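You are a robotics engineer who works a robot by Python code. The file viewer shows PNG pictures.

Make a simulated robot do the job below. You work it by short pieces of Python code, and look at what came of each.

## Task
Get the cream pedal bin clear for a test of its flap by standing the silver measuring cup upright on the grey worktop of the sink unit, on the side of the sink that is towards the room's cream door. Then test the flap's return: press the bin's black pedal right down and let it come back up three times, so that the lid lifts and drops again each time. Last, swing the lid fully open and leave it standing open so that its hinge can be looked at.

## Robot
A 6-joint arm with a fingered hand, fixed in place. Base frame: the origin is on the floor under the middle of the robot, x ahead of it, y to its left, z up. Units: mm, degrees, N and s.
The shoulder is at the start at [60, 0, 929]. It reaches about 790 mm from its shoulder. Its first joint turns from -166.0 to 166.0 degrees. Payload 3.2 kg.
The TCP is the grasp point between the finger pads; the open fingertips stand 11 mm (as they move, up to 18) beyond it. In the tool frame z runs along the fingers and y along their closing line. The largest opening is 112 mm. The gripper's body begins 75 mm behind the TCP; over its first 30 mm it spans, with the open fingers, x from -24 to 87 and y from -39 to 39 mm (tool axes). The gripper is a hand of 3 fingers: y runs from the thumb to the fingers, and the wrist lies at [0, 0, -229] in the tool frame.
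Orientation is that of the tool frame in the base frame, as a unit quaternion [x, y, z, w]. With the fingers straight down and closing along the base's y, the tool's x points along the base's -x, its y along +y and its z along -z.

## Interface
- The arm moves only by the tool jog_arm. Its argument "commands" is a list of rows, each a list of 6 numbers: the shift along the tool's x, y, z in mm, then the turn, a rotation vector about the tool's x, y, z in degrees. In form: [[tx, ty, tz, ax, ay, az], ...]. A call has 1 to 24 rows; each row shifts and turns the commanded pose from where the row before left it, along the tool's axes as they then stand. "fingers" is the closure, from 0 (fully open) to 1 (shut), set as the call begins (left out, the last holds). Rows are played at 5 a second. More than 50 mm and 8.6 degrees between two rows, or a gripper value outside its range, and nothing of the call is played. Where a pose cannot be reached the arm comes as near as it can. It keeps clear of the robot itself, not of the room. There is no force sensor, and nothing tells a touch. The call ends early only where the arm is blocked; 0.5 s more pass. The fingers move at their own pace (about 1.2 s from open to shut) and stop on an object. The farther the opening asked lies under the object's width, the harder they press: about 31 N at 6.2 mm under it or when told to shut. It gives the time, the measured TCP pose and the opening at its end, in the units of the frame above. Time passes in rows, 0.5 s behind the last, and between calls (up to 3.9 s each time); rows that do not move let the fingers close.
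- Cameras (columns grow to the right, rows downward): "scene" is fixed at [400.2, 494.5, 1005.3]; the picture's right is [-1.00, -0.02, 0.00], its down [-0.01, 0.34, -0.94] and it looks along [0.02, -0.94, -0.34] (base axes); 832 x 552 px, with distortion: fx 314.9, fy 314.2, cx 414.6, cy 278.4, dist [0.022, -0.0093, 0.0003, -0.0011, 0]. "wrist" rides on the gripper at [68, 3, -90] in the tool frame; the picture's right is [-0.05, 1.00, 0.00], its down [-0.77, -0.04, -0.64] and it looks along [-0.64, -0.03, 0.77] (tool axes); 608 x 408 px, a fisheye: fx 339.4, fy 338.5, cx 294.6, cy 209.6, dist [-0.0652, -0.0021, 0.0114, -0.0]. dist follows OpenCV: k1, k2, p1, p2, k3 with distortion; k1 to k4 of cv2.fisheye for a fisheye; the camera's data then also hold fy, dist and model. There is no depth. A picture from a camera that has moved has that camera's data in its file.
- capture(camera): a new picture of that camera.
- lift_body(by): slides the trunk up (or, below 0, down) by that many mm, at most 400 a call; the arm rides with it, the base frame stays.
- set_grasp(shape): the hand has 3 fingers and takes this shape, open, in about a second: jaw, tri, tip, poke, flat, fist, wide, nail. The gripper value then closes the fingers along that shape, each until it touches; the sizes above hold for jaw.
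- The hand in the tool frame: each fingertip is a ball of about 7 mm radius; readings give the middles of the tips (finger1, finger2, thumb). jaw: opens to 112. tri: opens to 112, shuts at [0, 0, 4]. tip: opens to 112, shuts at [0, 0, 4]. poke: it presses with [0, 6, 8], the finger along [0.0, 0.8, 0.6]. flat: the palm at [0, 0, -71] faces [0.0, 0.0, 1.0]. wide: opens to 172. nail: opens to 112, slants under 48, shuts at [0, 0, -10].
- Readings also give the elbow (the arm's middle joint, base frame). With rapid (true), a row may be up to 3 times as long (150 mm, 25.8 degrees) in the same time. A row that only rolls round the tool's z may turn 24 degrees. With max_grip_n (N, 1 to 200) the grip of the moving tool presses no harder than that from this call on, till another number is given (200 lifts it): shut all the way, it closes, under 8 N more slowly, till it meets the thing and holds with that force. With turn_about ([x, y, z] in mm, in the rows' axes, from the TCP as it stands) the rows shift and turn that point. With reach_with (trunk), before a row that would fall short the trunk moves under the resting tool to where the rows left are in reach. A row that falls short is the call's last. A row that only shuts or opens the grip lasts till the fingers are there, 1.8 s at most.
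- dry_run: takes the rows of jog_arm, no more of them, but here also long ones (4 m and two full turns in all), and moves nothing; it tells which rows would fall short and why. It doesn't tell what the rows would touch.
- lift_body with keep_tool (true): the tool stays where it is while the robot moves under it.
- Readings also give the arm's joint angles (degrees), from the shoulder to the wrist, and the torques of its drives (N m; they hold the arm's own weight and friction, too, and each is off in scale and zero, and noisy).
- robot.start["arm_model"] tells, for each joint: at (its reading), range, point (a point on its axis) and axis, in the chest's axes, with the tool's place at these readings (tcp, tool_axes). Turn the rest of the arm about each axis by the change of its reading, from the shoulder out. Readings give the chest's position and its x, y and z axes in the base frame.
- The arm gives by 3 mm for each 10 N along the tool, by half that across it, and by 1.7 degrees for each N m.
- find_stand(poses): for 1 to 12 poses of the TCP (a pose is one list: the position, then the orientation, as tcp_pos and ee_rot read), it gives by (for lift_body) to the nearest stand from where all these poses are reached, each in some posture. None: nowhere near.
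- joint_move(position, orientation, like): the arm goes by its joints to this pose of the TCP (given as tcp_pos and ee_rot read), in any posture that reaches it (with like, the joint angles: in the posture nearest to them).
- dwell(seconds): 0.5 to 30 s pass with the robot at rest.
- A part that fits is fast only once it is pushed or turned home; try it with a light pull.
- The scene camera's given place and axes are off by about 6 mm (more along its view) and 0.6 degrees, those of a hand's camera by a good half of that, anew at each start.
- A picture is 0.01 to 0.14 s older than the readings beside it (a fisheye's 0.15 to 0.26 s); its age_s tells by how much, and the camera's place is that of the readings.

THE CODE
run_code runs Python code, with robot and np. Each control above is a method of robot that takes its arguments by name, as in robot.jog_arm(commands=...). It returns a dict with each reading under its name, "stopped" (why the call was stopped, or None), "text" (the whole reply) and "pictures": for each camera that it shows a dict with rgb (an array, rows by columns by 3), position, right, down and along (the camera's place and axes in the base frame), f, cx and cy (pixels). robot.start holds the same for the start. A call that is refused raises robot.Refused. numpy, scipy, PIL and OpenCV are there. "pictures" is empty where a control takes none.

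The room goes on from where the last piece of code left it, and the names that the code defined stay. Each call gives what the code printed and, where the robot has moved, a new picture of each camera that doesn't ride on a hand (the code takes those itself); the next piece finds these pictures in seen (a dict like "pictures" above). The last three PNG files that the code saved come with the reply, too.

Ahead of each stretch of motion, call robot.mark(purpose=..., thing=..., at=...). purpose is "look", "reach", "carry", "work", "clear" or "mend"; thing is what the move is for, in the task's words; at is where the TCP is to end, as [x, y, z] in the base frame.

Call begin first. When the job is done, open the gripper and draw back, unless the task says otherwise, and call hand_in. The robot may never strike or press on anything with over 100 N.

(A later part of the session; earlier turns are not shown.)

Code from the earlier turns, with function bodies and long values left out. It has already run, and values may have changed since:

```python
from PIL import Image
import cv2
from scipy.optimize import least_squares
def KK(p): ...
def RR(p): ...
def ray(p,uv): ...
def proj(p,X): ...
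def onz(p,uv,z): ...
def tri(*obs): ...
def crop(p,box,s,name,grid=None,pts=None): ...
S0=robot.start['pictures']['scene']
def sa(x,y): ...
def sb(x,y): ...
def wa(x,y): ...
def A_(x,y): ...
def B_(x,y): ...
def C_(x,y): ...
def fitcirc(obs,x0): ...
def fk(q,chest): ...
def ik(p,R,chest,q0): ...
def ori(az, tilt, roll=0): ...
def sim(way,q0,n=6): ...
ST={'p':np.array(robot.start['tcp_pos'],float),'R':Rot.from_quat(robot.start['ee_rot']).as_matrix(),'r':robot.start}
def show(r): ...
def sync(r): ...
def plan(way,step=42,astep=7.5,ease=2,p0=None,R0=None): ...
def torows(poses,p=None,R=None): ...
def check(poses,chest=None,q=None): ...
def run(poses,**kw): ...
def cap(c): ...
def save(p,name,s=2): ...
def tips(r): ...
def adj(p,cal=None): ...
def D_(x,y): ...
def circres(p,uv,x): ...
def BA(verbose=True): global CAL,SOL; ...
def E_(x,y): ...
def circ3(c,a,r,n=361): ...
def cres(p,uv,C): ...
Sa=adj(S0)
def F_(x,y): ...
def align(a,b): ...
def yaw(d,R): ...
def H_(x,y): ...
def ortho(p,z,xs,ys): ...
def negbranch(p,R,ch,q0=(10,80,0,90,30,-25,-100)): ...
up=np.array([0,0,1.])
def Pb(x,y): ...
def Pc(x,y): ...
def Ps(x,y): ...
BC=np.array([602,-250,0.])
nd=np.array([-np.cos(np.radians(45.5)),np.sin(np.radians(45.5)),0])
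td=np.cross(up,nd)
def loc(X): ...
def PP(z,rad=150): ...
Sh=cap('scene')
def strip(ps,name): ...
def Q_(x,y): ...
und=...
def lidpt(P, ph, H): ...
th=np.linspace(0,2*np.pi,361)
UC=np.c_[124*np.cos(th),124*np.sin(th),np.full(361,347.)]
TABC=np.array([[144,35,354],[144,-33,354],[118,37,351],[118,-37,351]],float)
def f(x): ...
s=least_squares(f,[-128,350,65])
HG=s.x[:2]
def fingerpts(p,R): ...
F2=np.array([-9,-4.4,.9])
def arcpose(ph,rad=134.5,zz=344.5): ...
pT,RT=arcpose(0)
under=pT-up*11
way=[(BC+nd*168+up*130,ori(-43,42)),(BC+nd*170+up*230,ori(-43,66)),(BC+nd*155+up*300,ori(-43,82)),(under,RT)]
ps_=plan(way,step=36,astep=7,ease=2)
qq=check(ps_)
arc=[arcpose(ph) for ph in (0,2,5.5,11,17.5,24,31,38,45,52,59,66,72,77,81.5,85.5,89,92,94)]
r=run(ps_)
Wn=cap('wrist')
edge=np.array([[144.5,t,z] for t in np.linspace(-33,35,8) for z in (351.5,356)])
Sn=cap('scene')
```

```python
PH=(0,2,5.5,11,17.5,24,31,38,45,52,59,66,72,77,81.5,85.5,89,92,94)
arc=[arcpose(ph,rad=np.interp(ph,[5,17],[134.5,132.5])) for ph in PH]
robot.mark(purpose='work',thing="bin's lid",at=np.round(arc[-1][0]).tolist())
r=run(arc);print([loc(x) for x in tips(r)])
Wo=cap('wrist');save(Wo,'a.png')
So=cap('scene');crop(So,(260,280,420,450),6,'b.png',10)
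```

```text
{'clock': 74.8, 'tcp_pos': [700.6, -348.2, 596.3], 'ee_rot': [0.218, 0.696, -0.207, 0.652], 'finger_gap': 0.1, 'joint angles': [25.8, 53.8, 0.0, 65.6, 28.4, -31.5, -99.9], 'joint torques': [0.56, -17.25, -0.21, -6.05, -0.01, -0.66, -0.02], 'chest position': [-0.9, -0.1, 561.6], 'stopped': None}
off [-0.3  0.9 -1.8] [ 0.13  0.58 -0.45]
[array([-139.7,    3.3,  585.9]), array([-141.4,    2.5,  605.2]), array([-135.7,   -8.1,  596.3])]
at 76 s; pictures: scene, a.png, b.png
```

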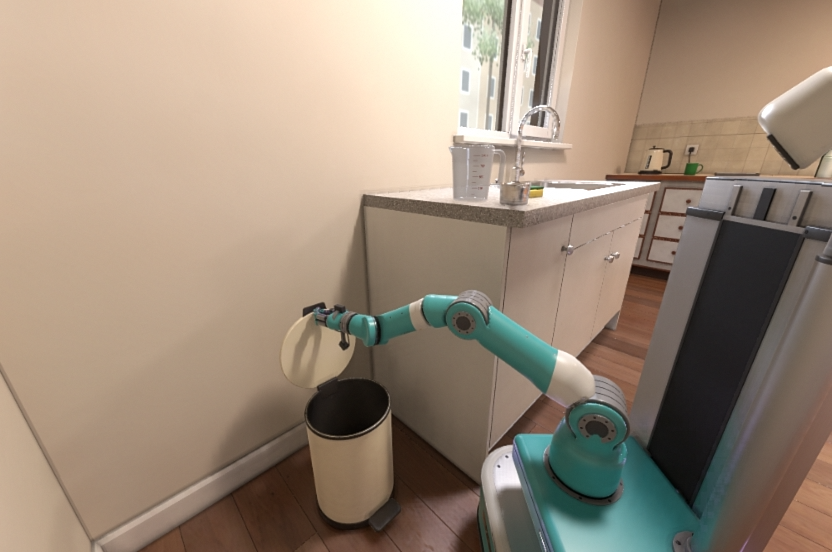

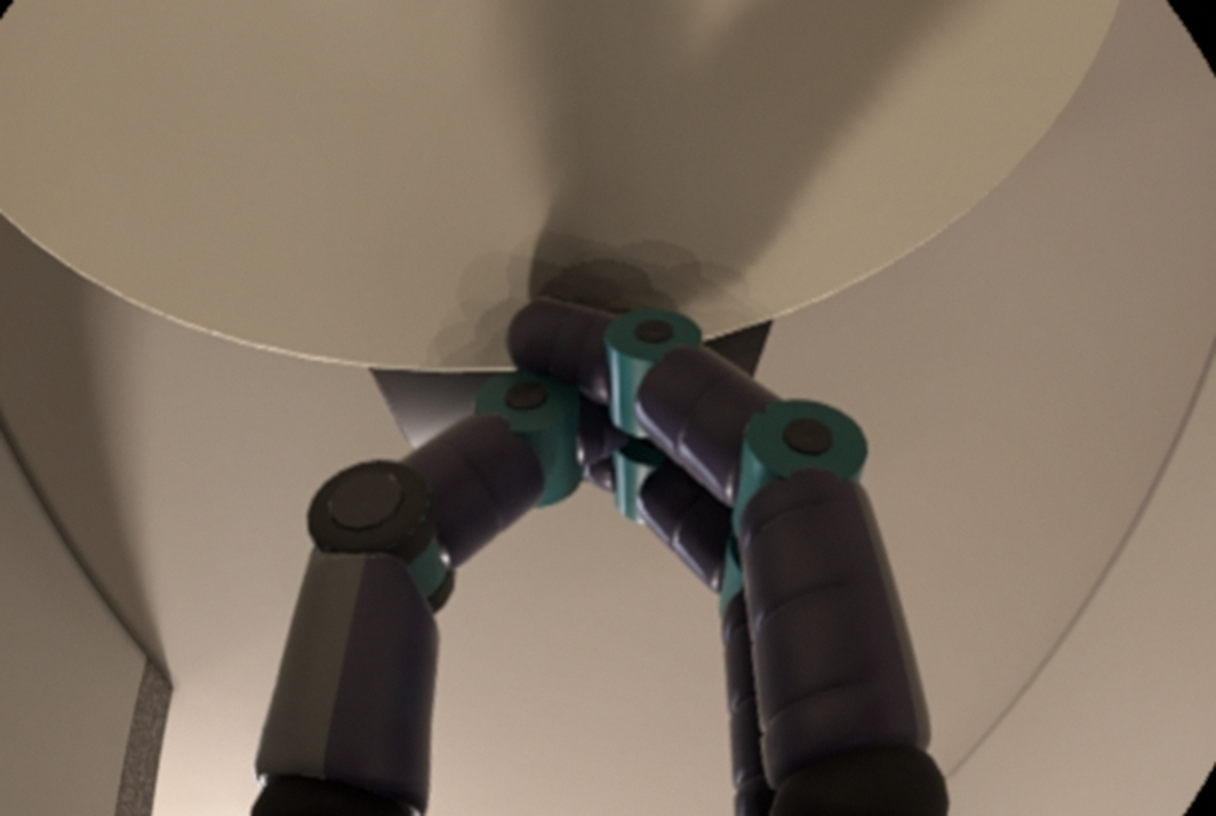

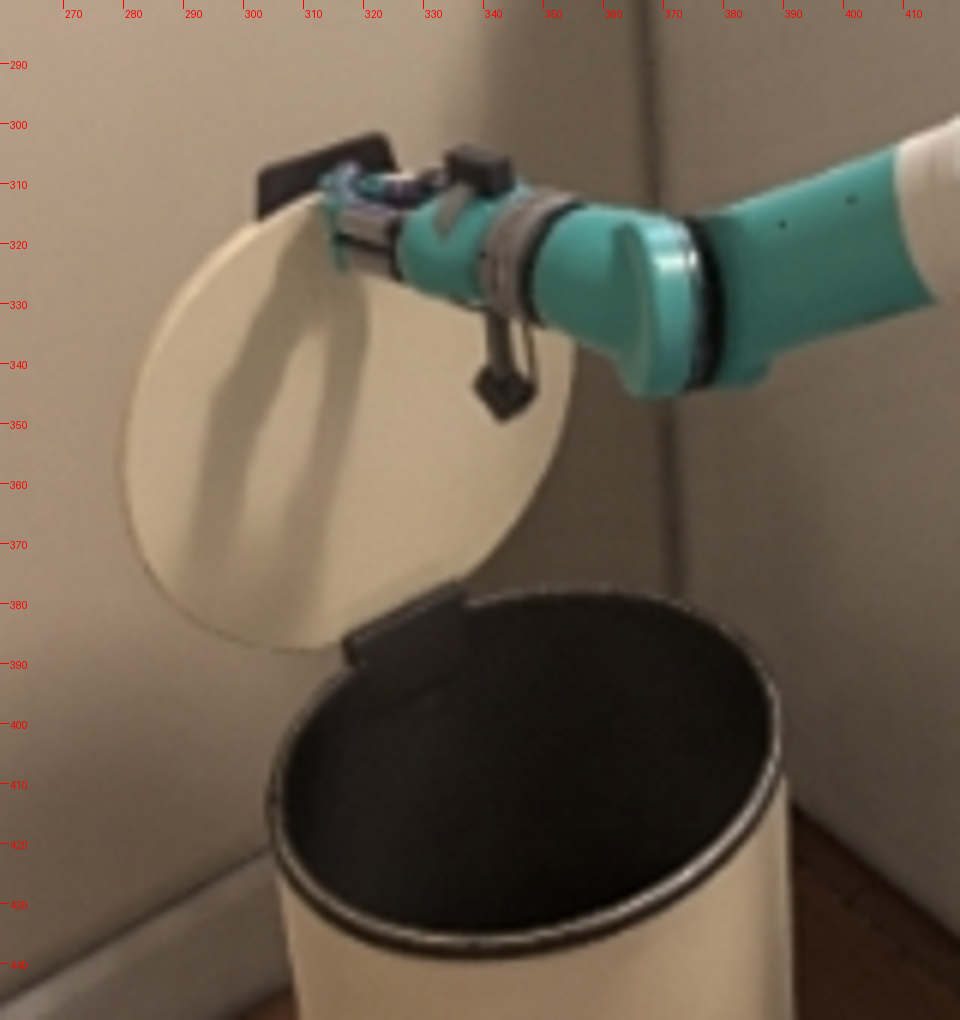

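```python
im=Image.new('RGB',(1400,1120))
for i,p in enumerate((Sh,So)): im.paste(Image.fromarray(p['rgb']).crop((300,380,400,540)).resize((700,1120),Image.BICUBIC),(700*i,0))
im.save('a.png')
def O_(x,y): return (260+x/6-.5,280+y/6-.5)
undo=[O_(*q) for q in [(124,480),(135,380),(175,295),(240,232),(150,580),(215,635),(300,652),(490,550),(545,460),(575,360)]]
undw=[wa(*q) for q in [(0,212),(130,298),(260,348),(372,368),(770,320),(880,268),(1000,183),(1080,88)]]
for nm,fn in (('scene',lambda x:cres(S0,undo,lidpt(UC,x[0],HG))),('wrist',lambda x:cres(Wo,undw,lidpt(UC,x[0],HG)))):
    s=least_squares(fn,[93]);print(nm,s.x,np.round(s.fun,1))
g=lambda p:cv2.cvtColor(p['rgb'],cv2.COLOR_RGB2GRAY).astype(np.float32)
def shift(p,q,box):
    a=g(p)[box[1]:box[3],box[0]:box[2]];b=g(q)[box[1]:box[3],box[0]:box[2]]
    w=np.eye(2,3,dtype=np.float32);_,w=cv2.findTransformECC(a,b,w,cv2.MOTION_TRANSLATION,(3,100,1e-5),None,1);return np.round(w[:,2],2)
print('rim',shift(Sh,So,(300,405,392,448)),'foot',shift(S0,So,(312,495,365,535)))
```

```text
scene [97.37] [-0.7 -0.2  0.4 -0.1  0.5  0.4  0.3 -0.9 -1.1  0.5]
wrist [95.82] [-3.4 -3.7 -1.3 -0.2  1.8  1.3  2.5  3.3]
rim [-0.54 -1.47] foot [ 0.02 -0.46]
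at 76 s; pictures: a.png
```

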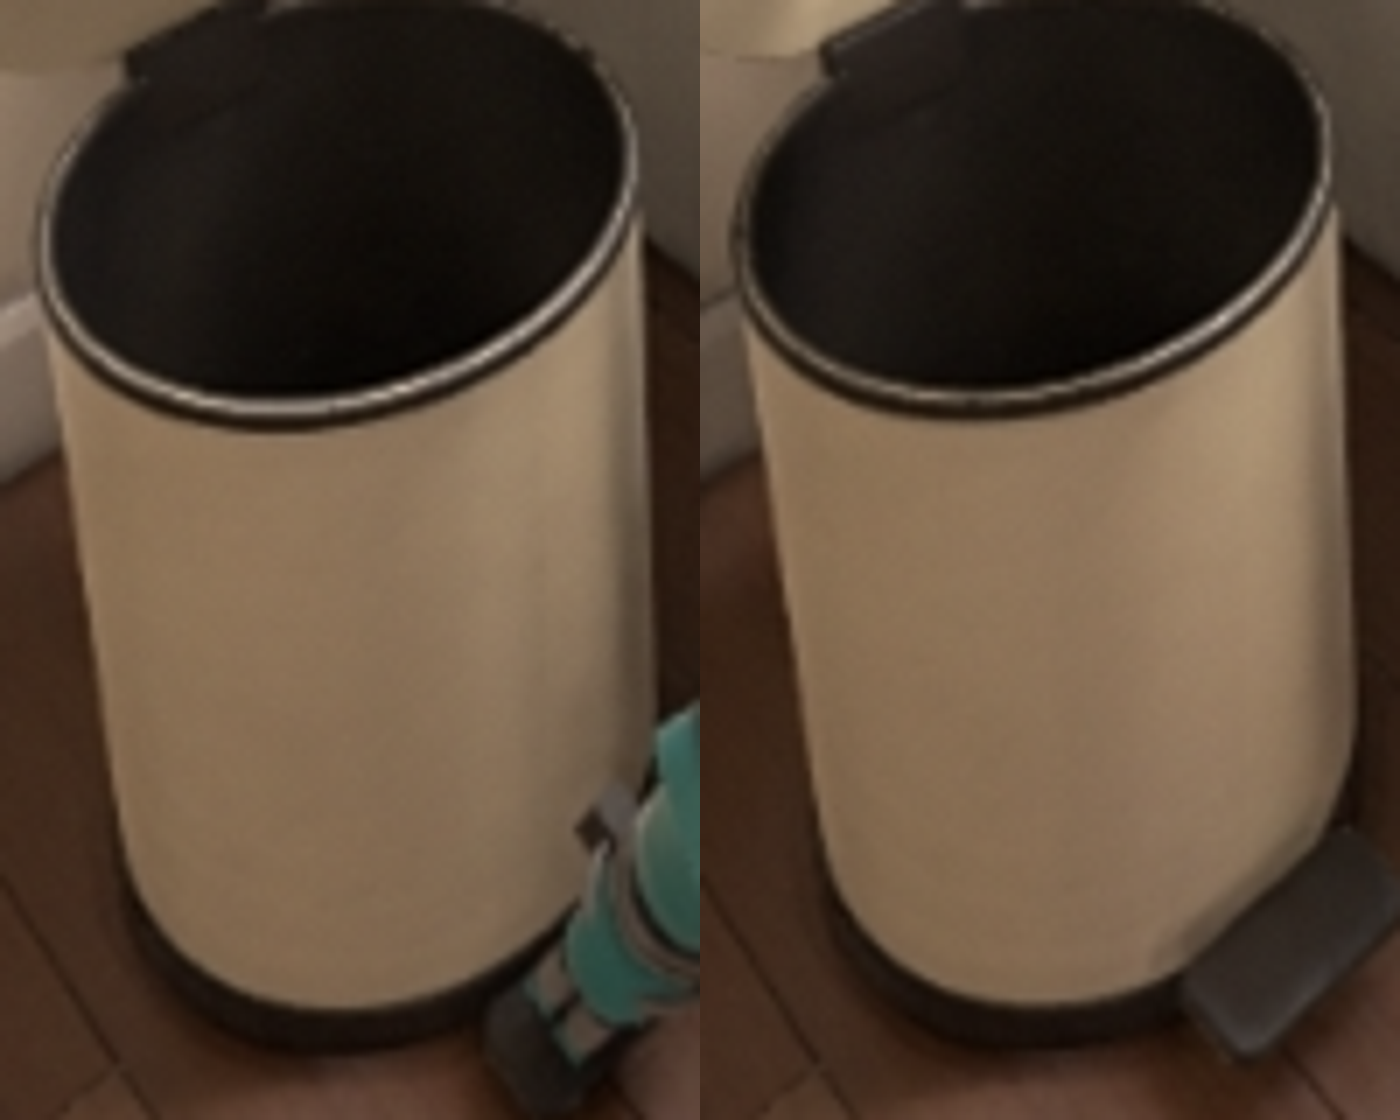

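```python
p=ST['p'].copy();R=ST['R']
robot.mark(purpose='clear',thing="bin's lid",at=np.round(p+nd*28).tolist())
r=run([(p+nd*d+up*min(d*.15,2),R) for d in (2,4.5,7.5,11,16,22,28)]);print([loc(x) for x in tips(r)])
Wp=cap('wrist');save(Wp,'a.png')
Sp=cap('scene');crop(Sp,(260,280,420,450),6,'b.png',10)
print('rim',shift(Sh,Sp,(300,405,392,448)),'foot',shift(S0,Sp,(312,495,365,535)))
```

```text
{'clock': 78.3, 'tcp_pos': [681.0, -329.9, 599.0], 'ee_rot': [0.217, 0.694, -0.208, 0.654], 'finger_gap': 0.1, 'joint angles': [24.7, 48.2, 0.0, 76.6, 28.9, -38.0, -96.0], 'joint torques': [-0.17, -15.9, -0.22, -5.71, -0.03, -0.43, -0.05], 'chest position': [-0.7, -0.2, 561.6], 'stopped': None}
off [-0.2 -0.8 -1.1] [-0.12  0.32 -0.45]
[array([-114.1,    3.5,  588.6]), array([-114.5,    3.7,  608. ]), array([-108.9,   -6.9,  599. ])]
rim [-0.18 -0.01] foot [-0.05  0.01]
at 80 s; pictures: scene, a.png, b.png
```

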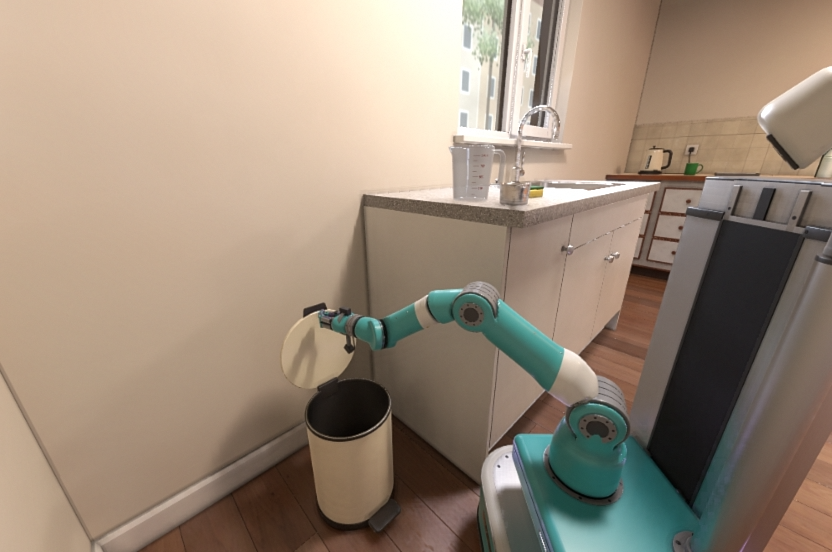

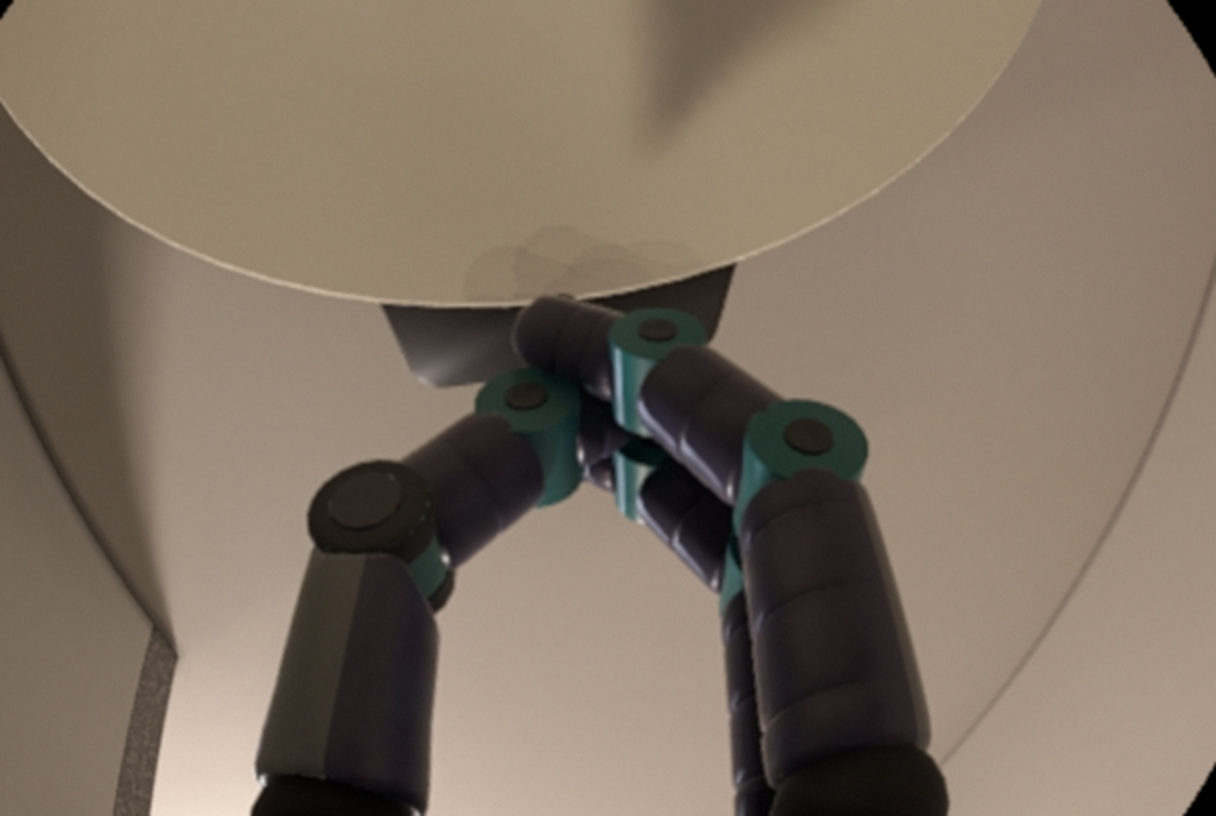

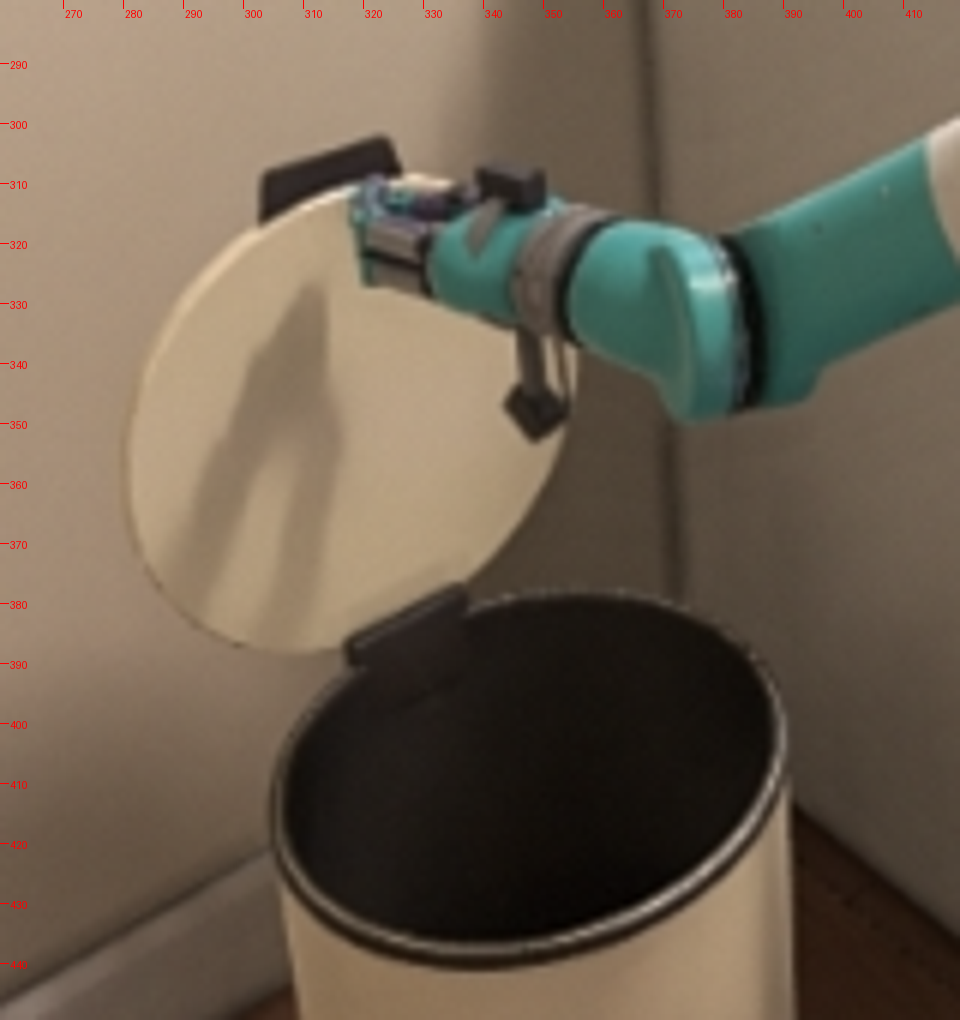

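```python
END=np.array([525,-170,640.])
robot.mark(purpose='clear',thing="bin's lid",at=END.tolist())
ps_=plan([(END,ori(-32,80))],step=36,ease=1);check(ps_)
r=run(ps_,fingers=0.0)
Wq=cap('wrist');save(Wq,'a.png')
Sq=cap('scene');crop(Sq,(260,280,420,450),6,'b.png',10);crop(Sq,(440,120,600,230),8,'c.png',10)
print('rim',shift(Sh,Sq,(300,405,392,448)),'foot',shift(S0,Sq,(312,495,365,535)),'lid',shift(Sp,Sq,(274,298,316,325)),'jug',shift(S0,Sq,(448,150,492,202)))
```

```text
[ 670. -318.  603.] [ 24.  45.  82.  29. -40. -94.] 0.0 el [272. -95. 747.] wr [ 482. -189.  617.]
[ 648. -295.  609.] [ 23.  39.  92.  30. -43. -93.] 0.0 el [255. -82. 771.] wr [ 459. -168.  627.]
[ 625. -272.  614.] [ 21.  33. 100.  32. -46. -92.] 0.0 el [237. -69. 791.] wr [ 436. -146.  637.]
[ 603. -250.  620.] [ 19.  28. 108.  34. -47. -93.] 0.0 el [217. -56. 808.] wr [ 413. -125.  646.]
[ 581. -227.  626.] [ 17.  22. 115.  36. -48. -93.] 0.0 el [196. -43. 823.] wr [ 390. -104.  656.]
[ 558. -204.  631.] [ 15.  17. 121.  39. -49. -95.] 0.0 el [173. -30. 835.] wr [368. -82. 665.]
[ 536. -181.  637.] [ 12.  11. 126.  43. -49. -98.] 0.0 el [149. -19. 845.] wr [345. -61. 675.]
[ 525. -170.  640.] [ 10.   8. 129.  46. -48. -99.] 0.0 el [136. -14. 849.] wr [334. -51. 680.]
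{'clock': 82.1, 'tcp_pos': [525.7, -171.3, 639.3], 'ee_rot': [0.212, 0.738, -0.179, 0.615], 'finger_gap': 111.8, 'joint angles': [10.5, 8.4, 0.0, 128.9, 45.9, -48.1, -99.9], 'joint torques': [-0.19, -7.67, -0.26, -5.18, -0.16, -0.43, -0.05], 'chest position': [-0.7, -0.2, 561.6], 'stopped': None}
off [ 0.7 -1.3 -0.7] [ 0.01  0.39 -0.22]
rim [-0.12 -0.04] foot [-0.04 -0.02] lid [-0.04  0.02] jug [0.01 0.05]
at 82 s; pictures: scene, a.png, b.png, c.png
```

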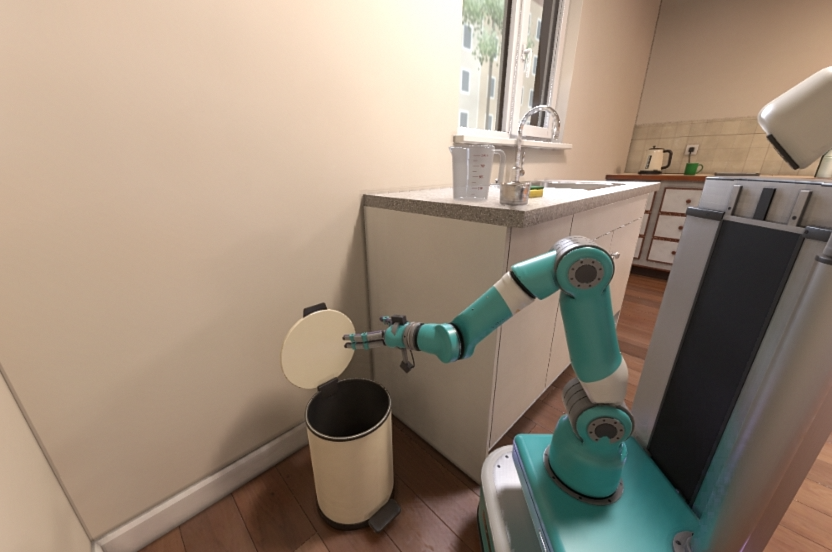

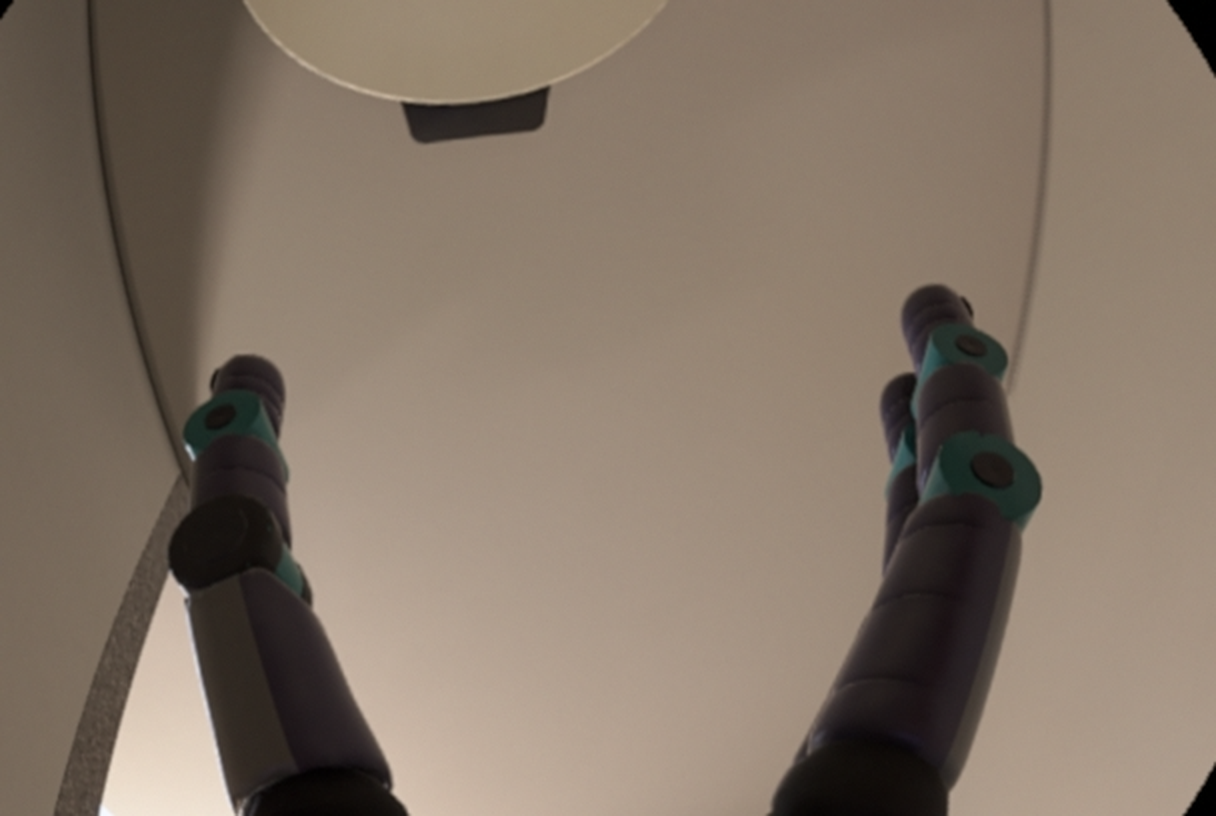

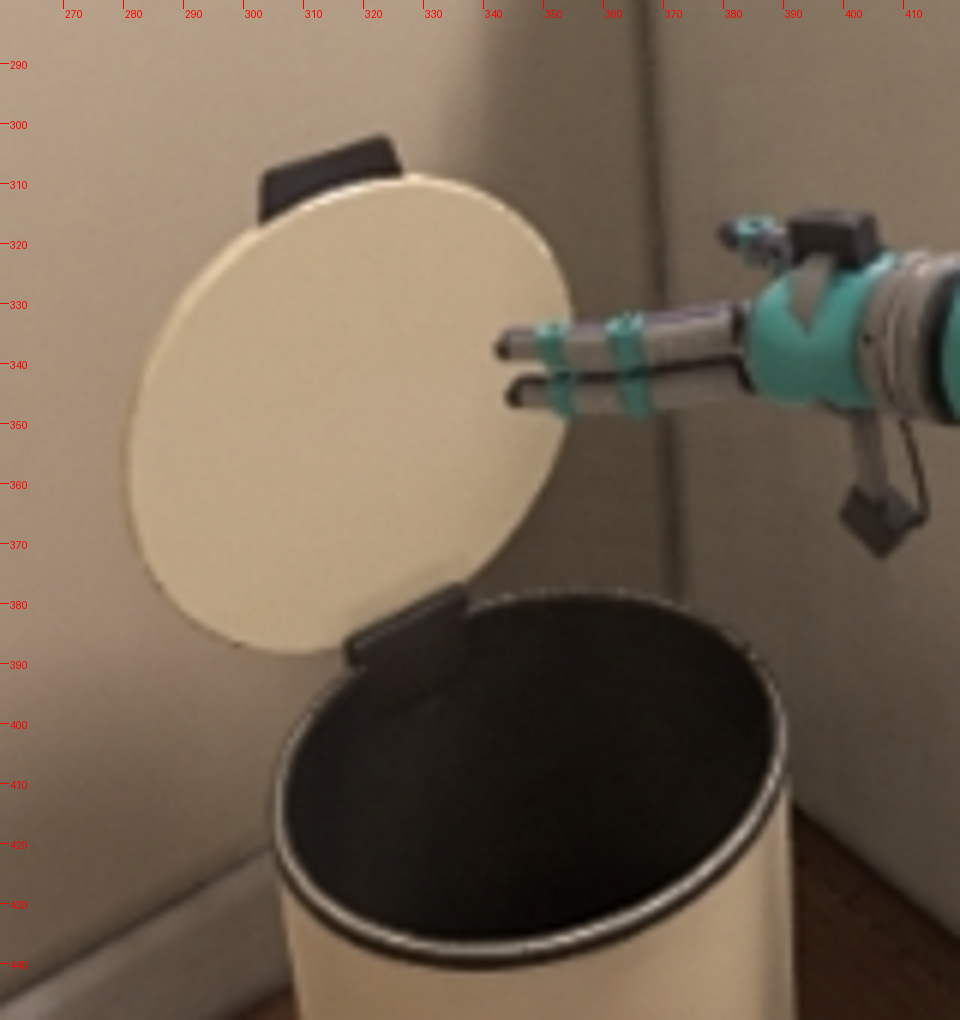

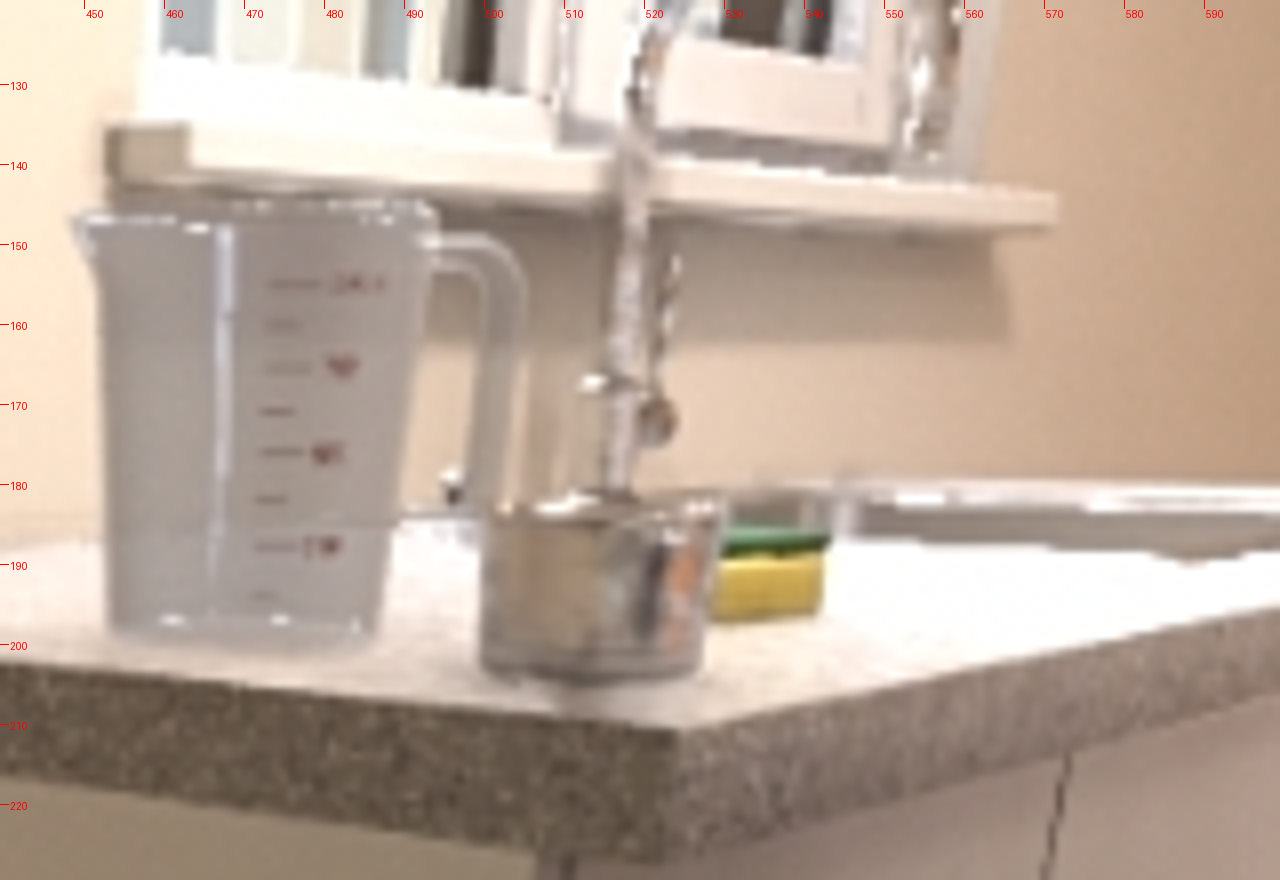

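Request:
hand_in()

```text
Handed in.
```

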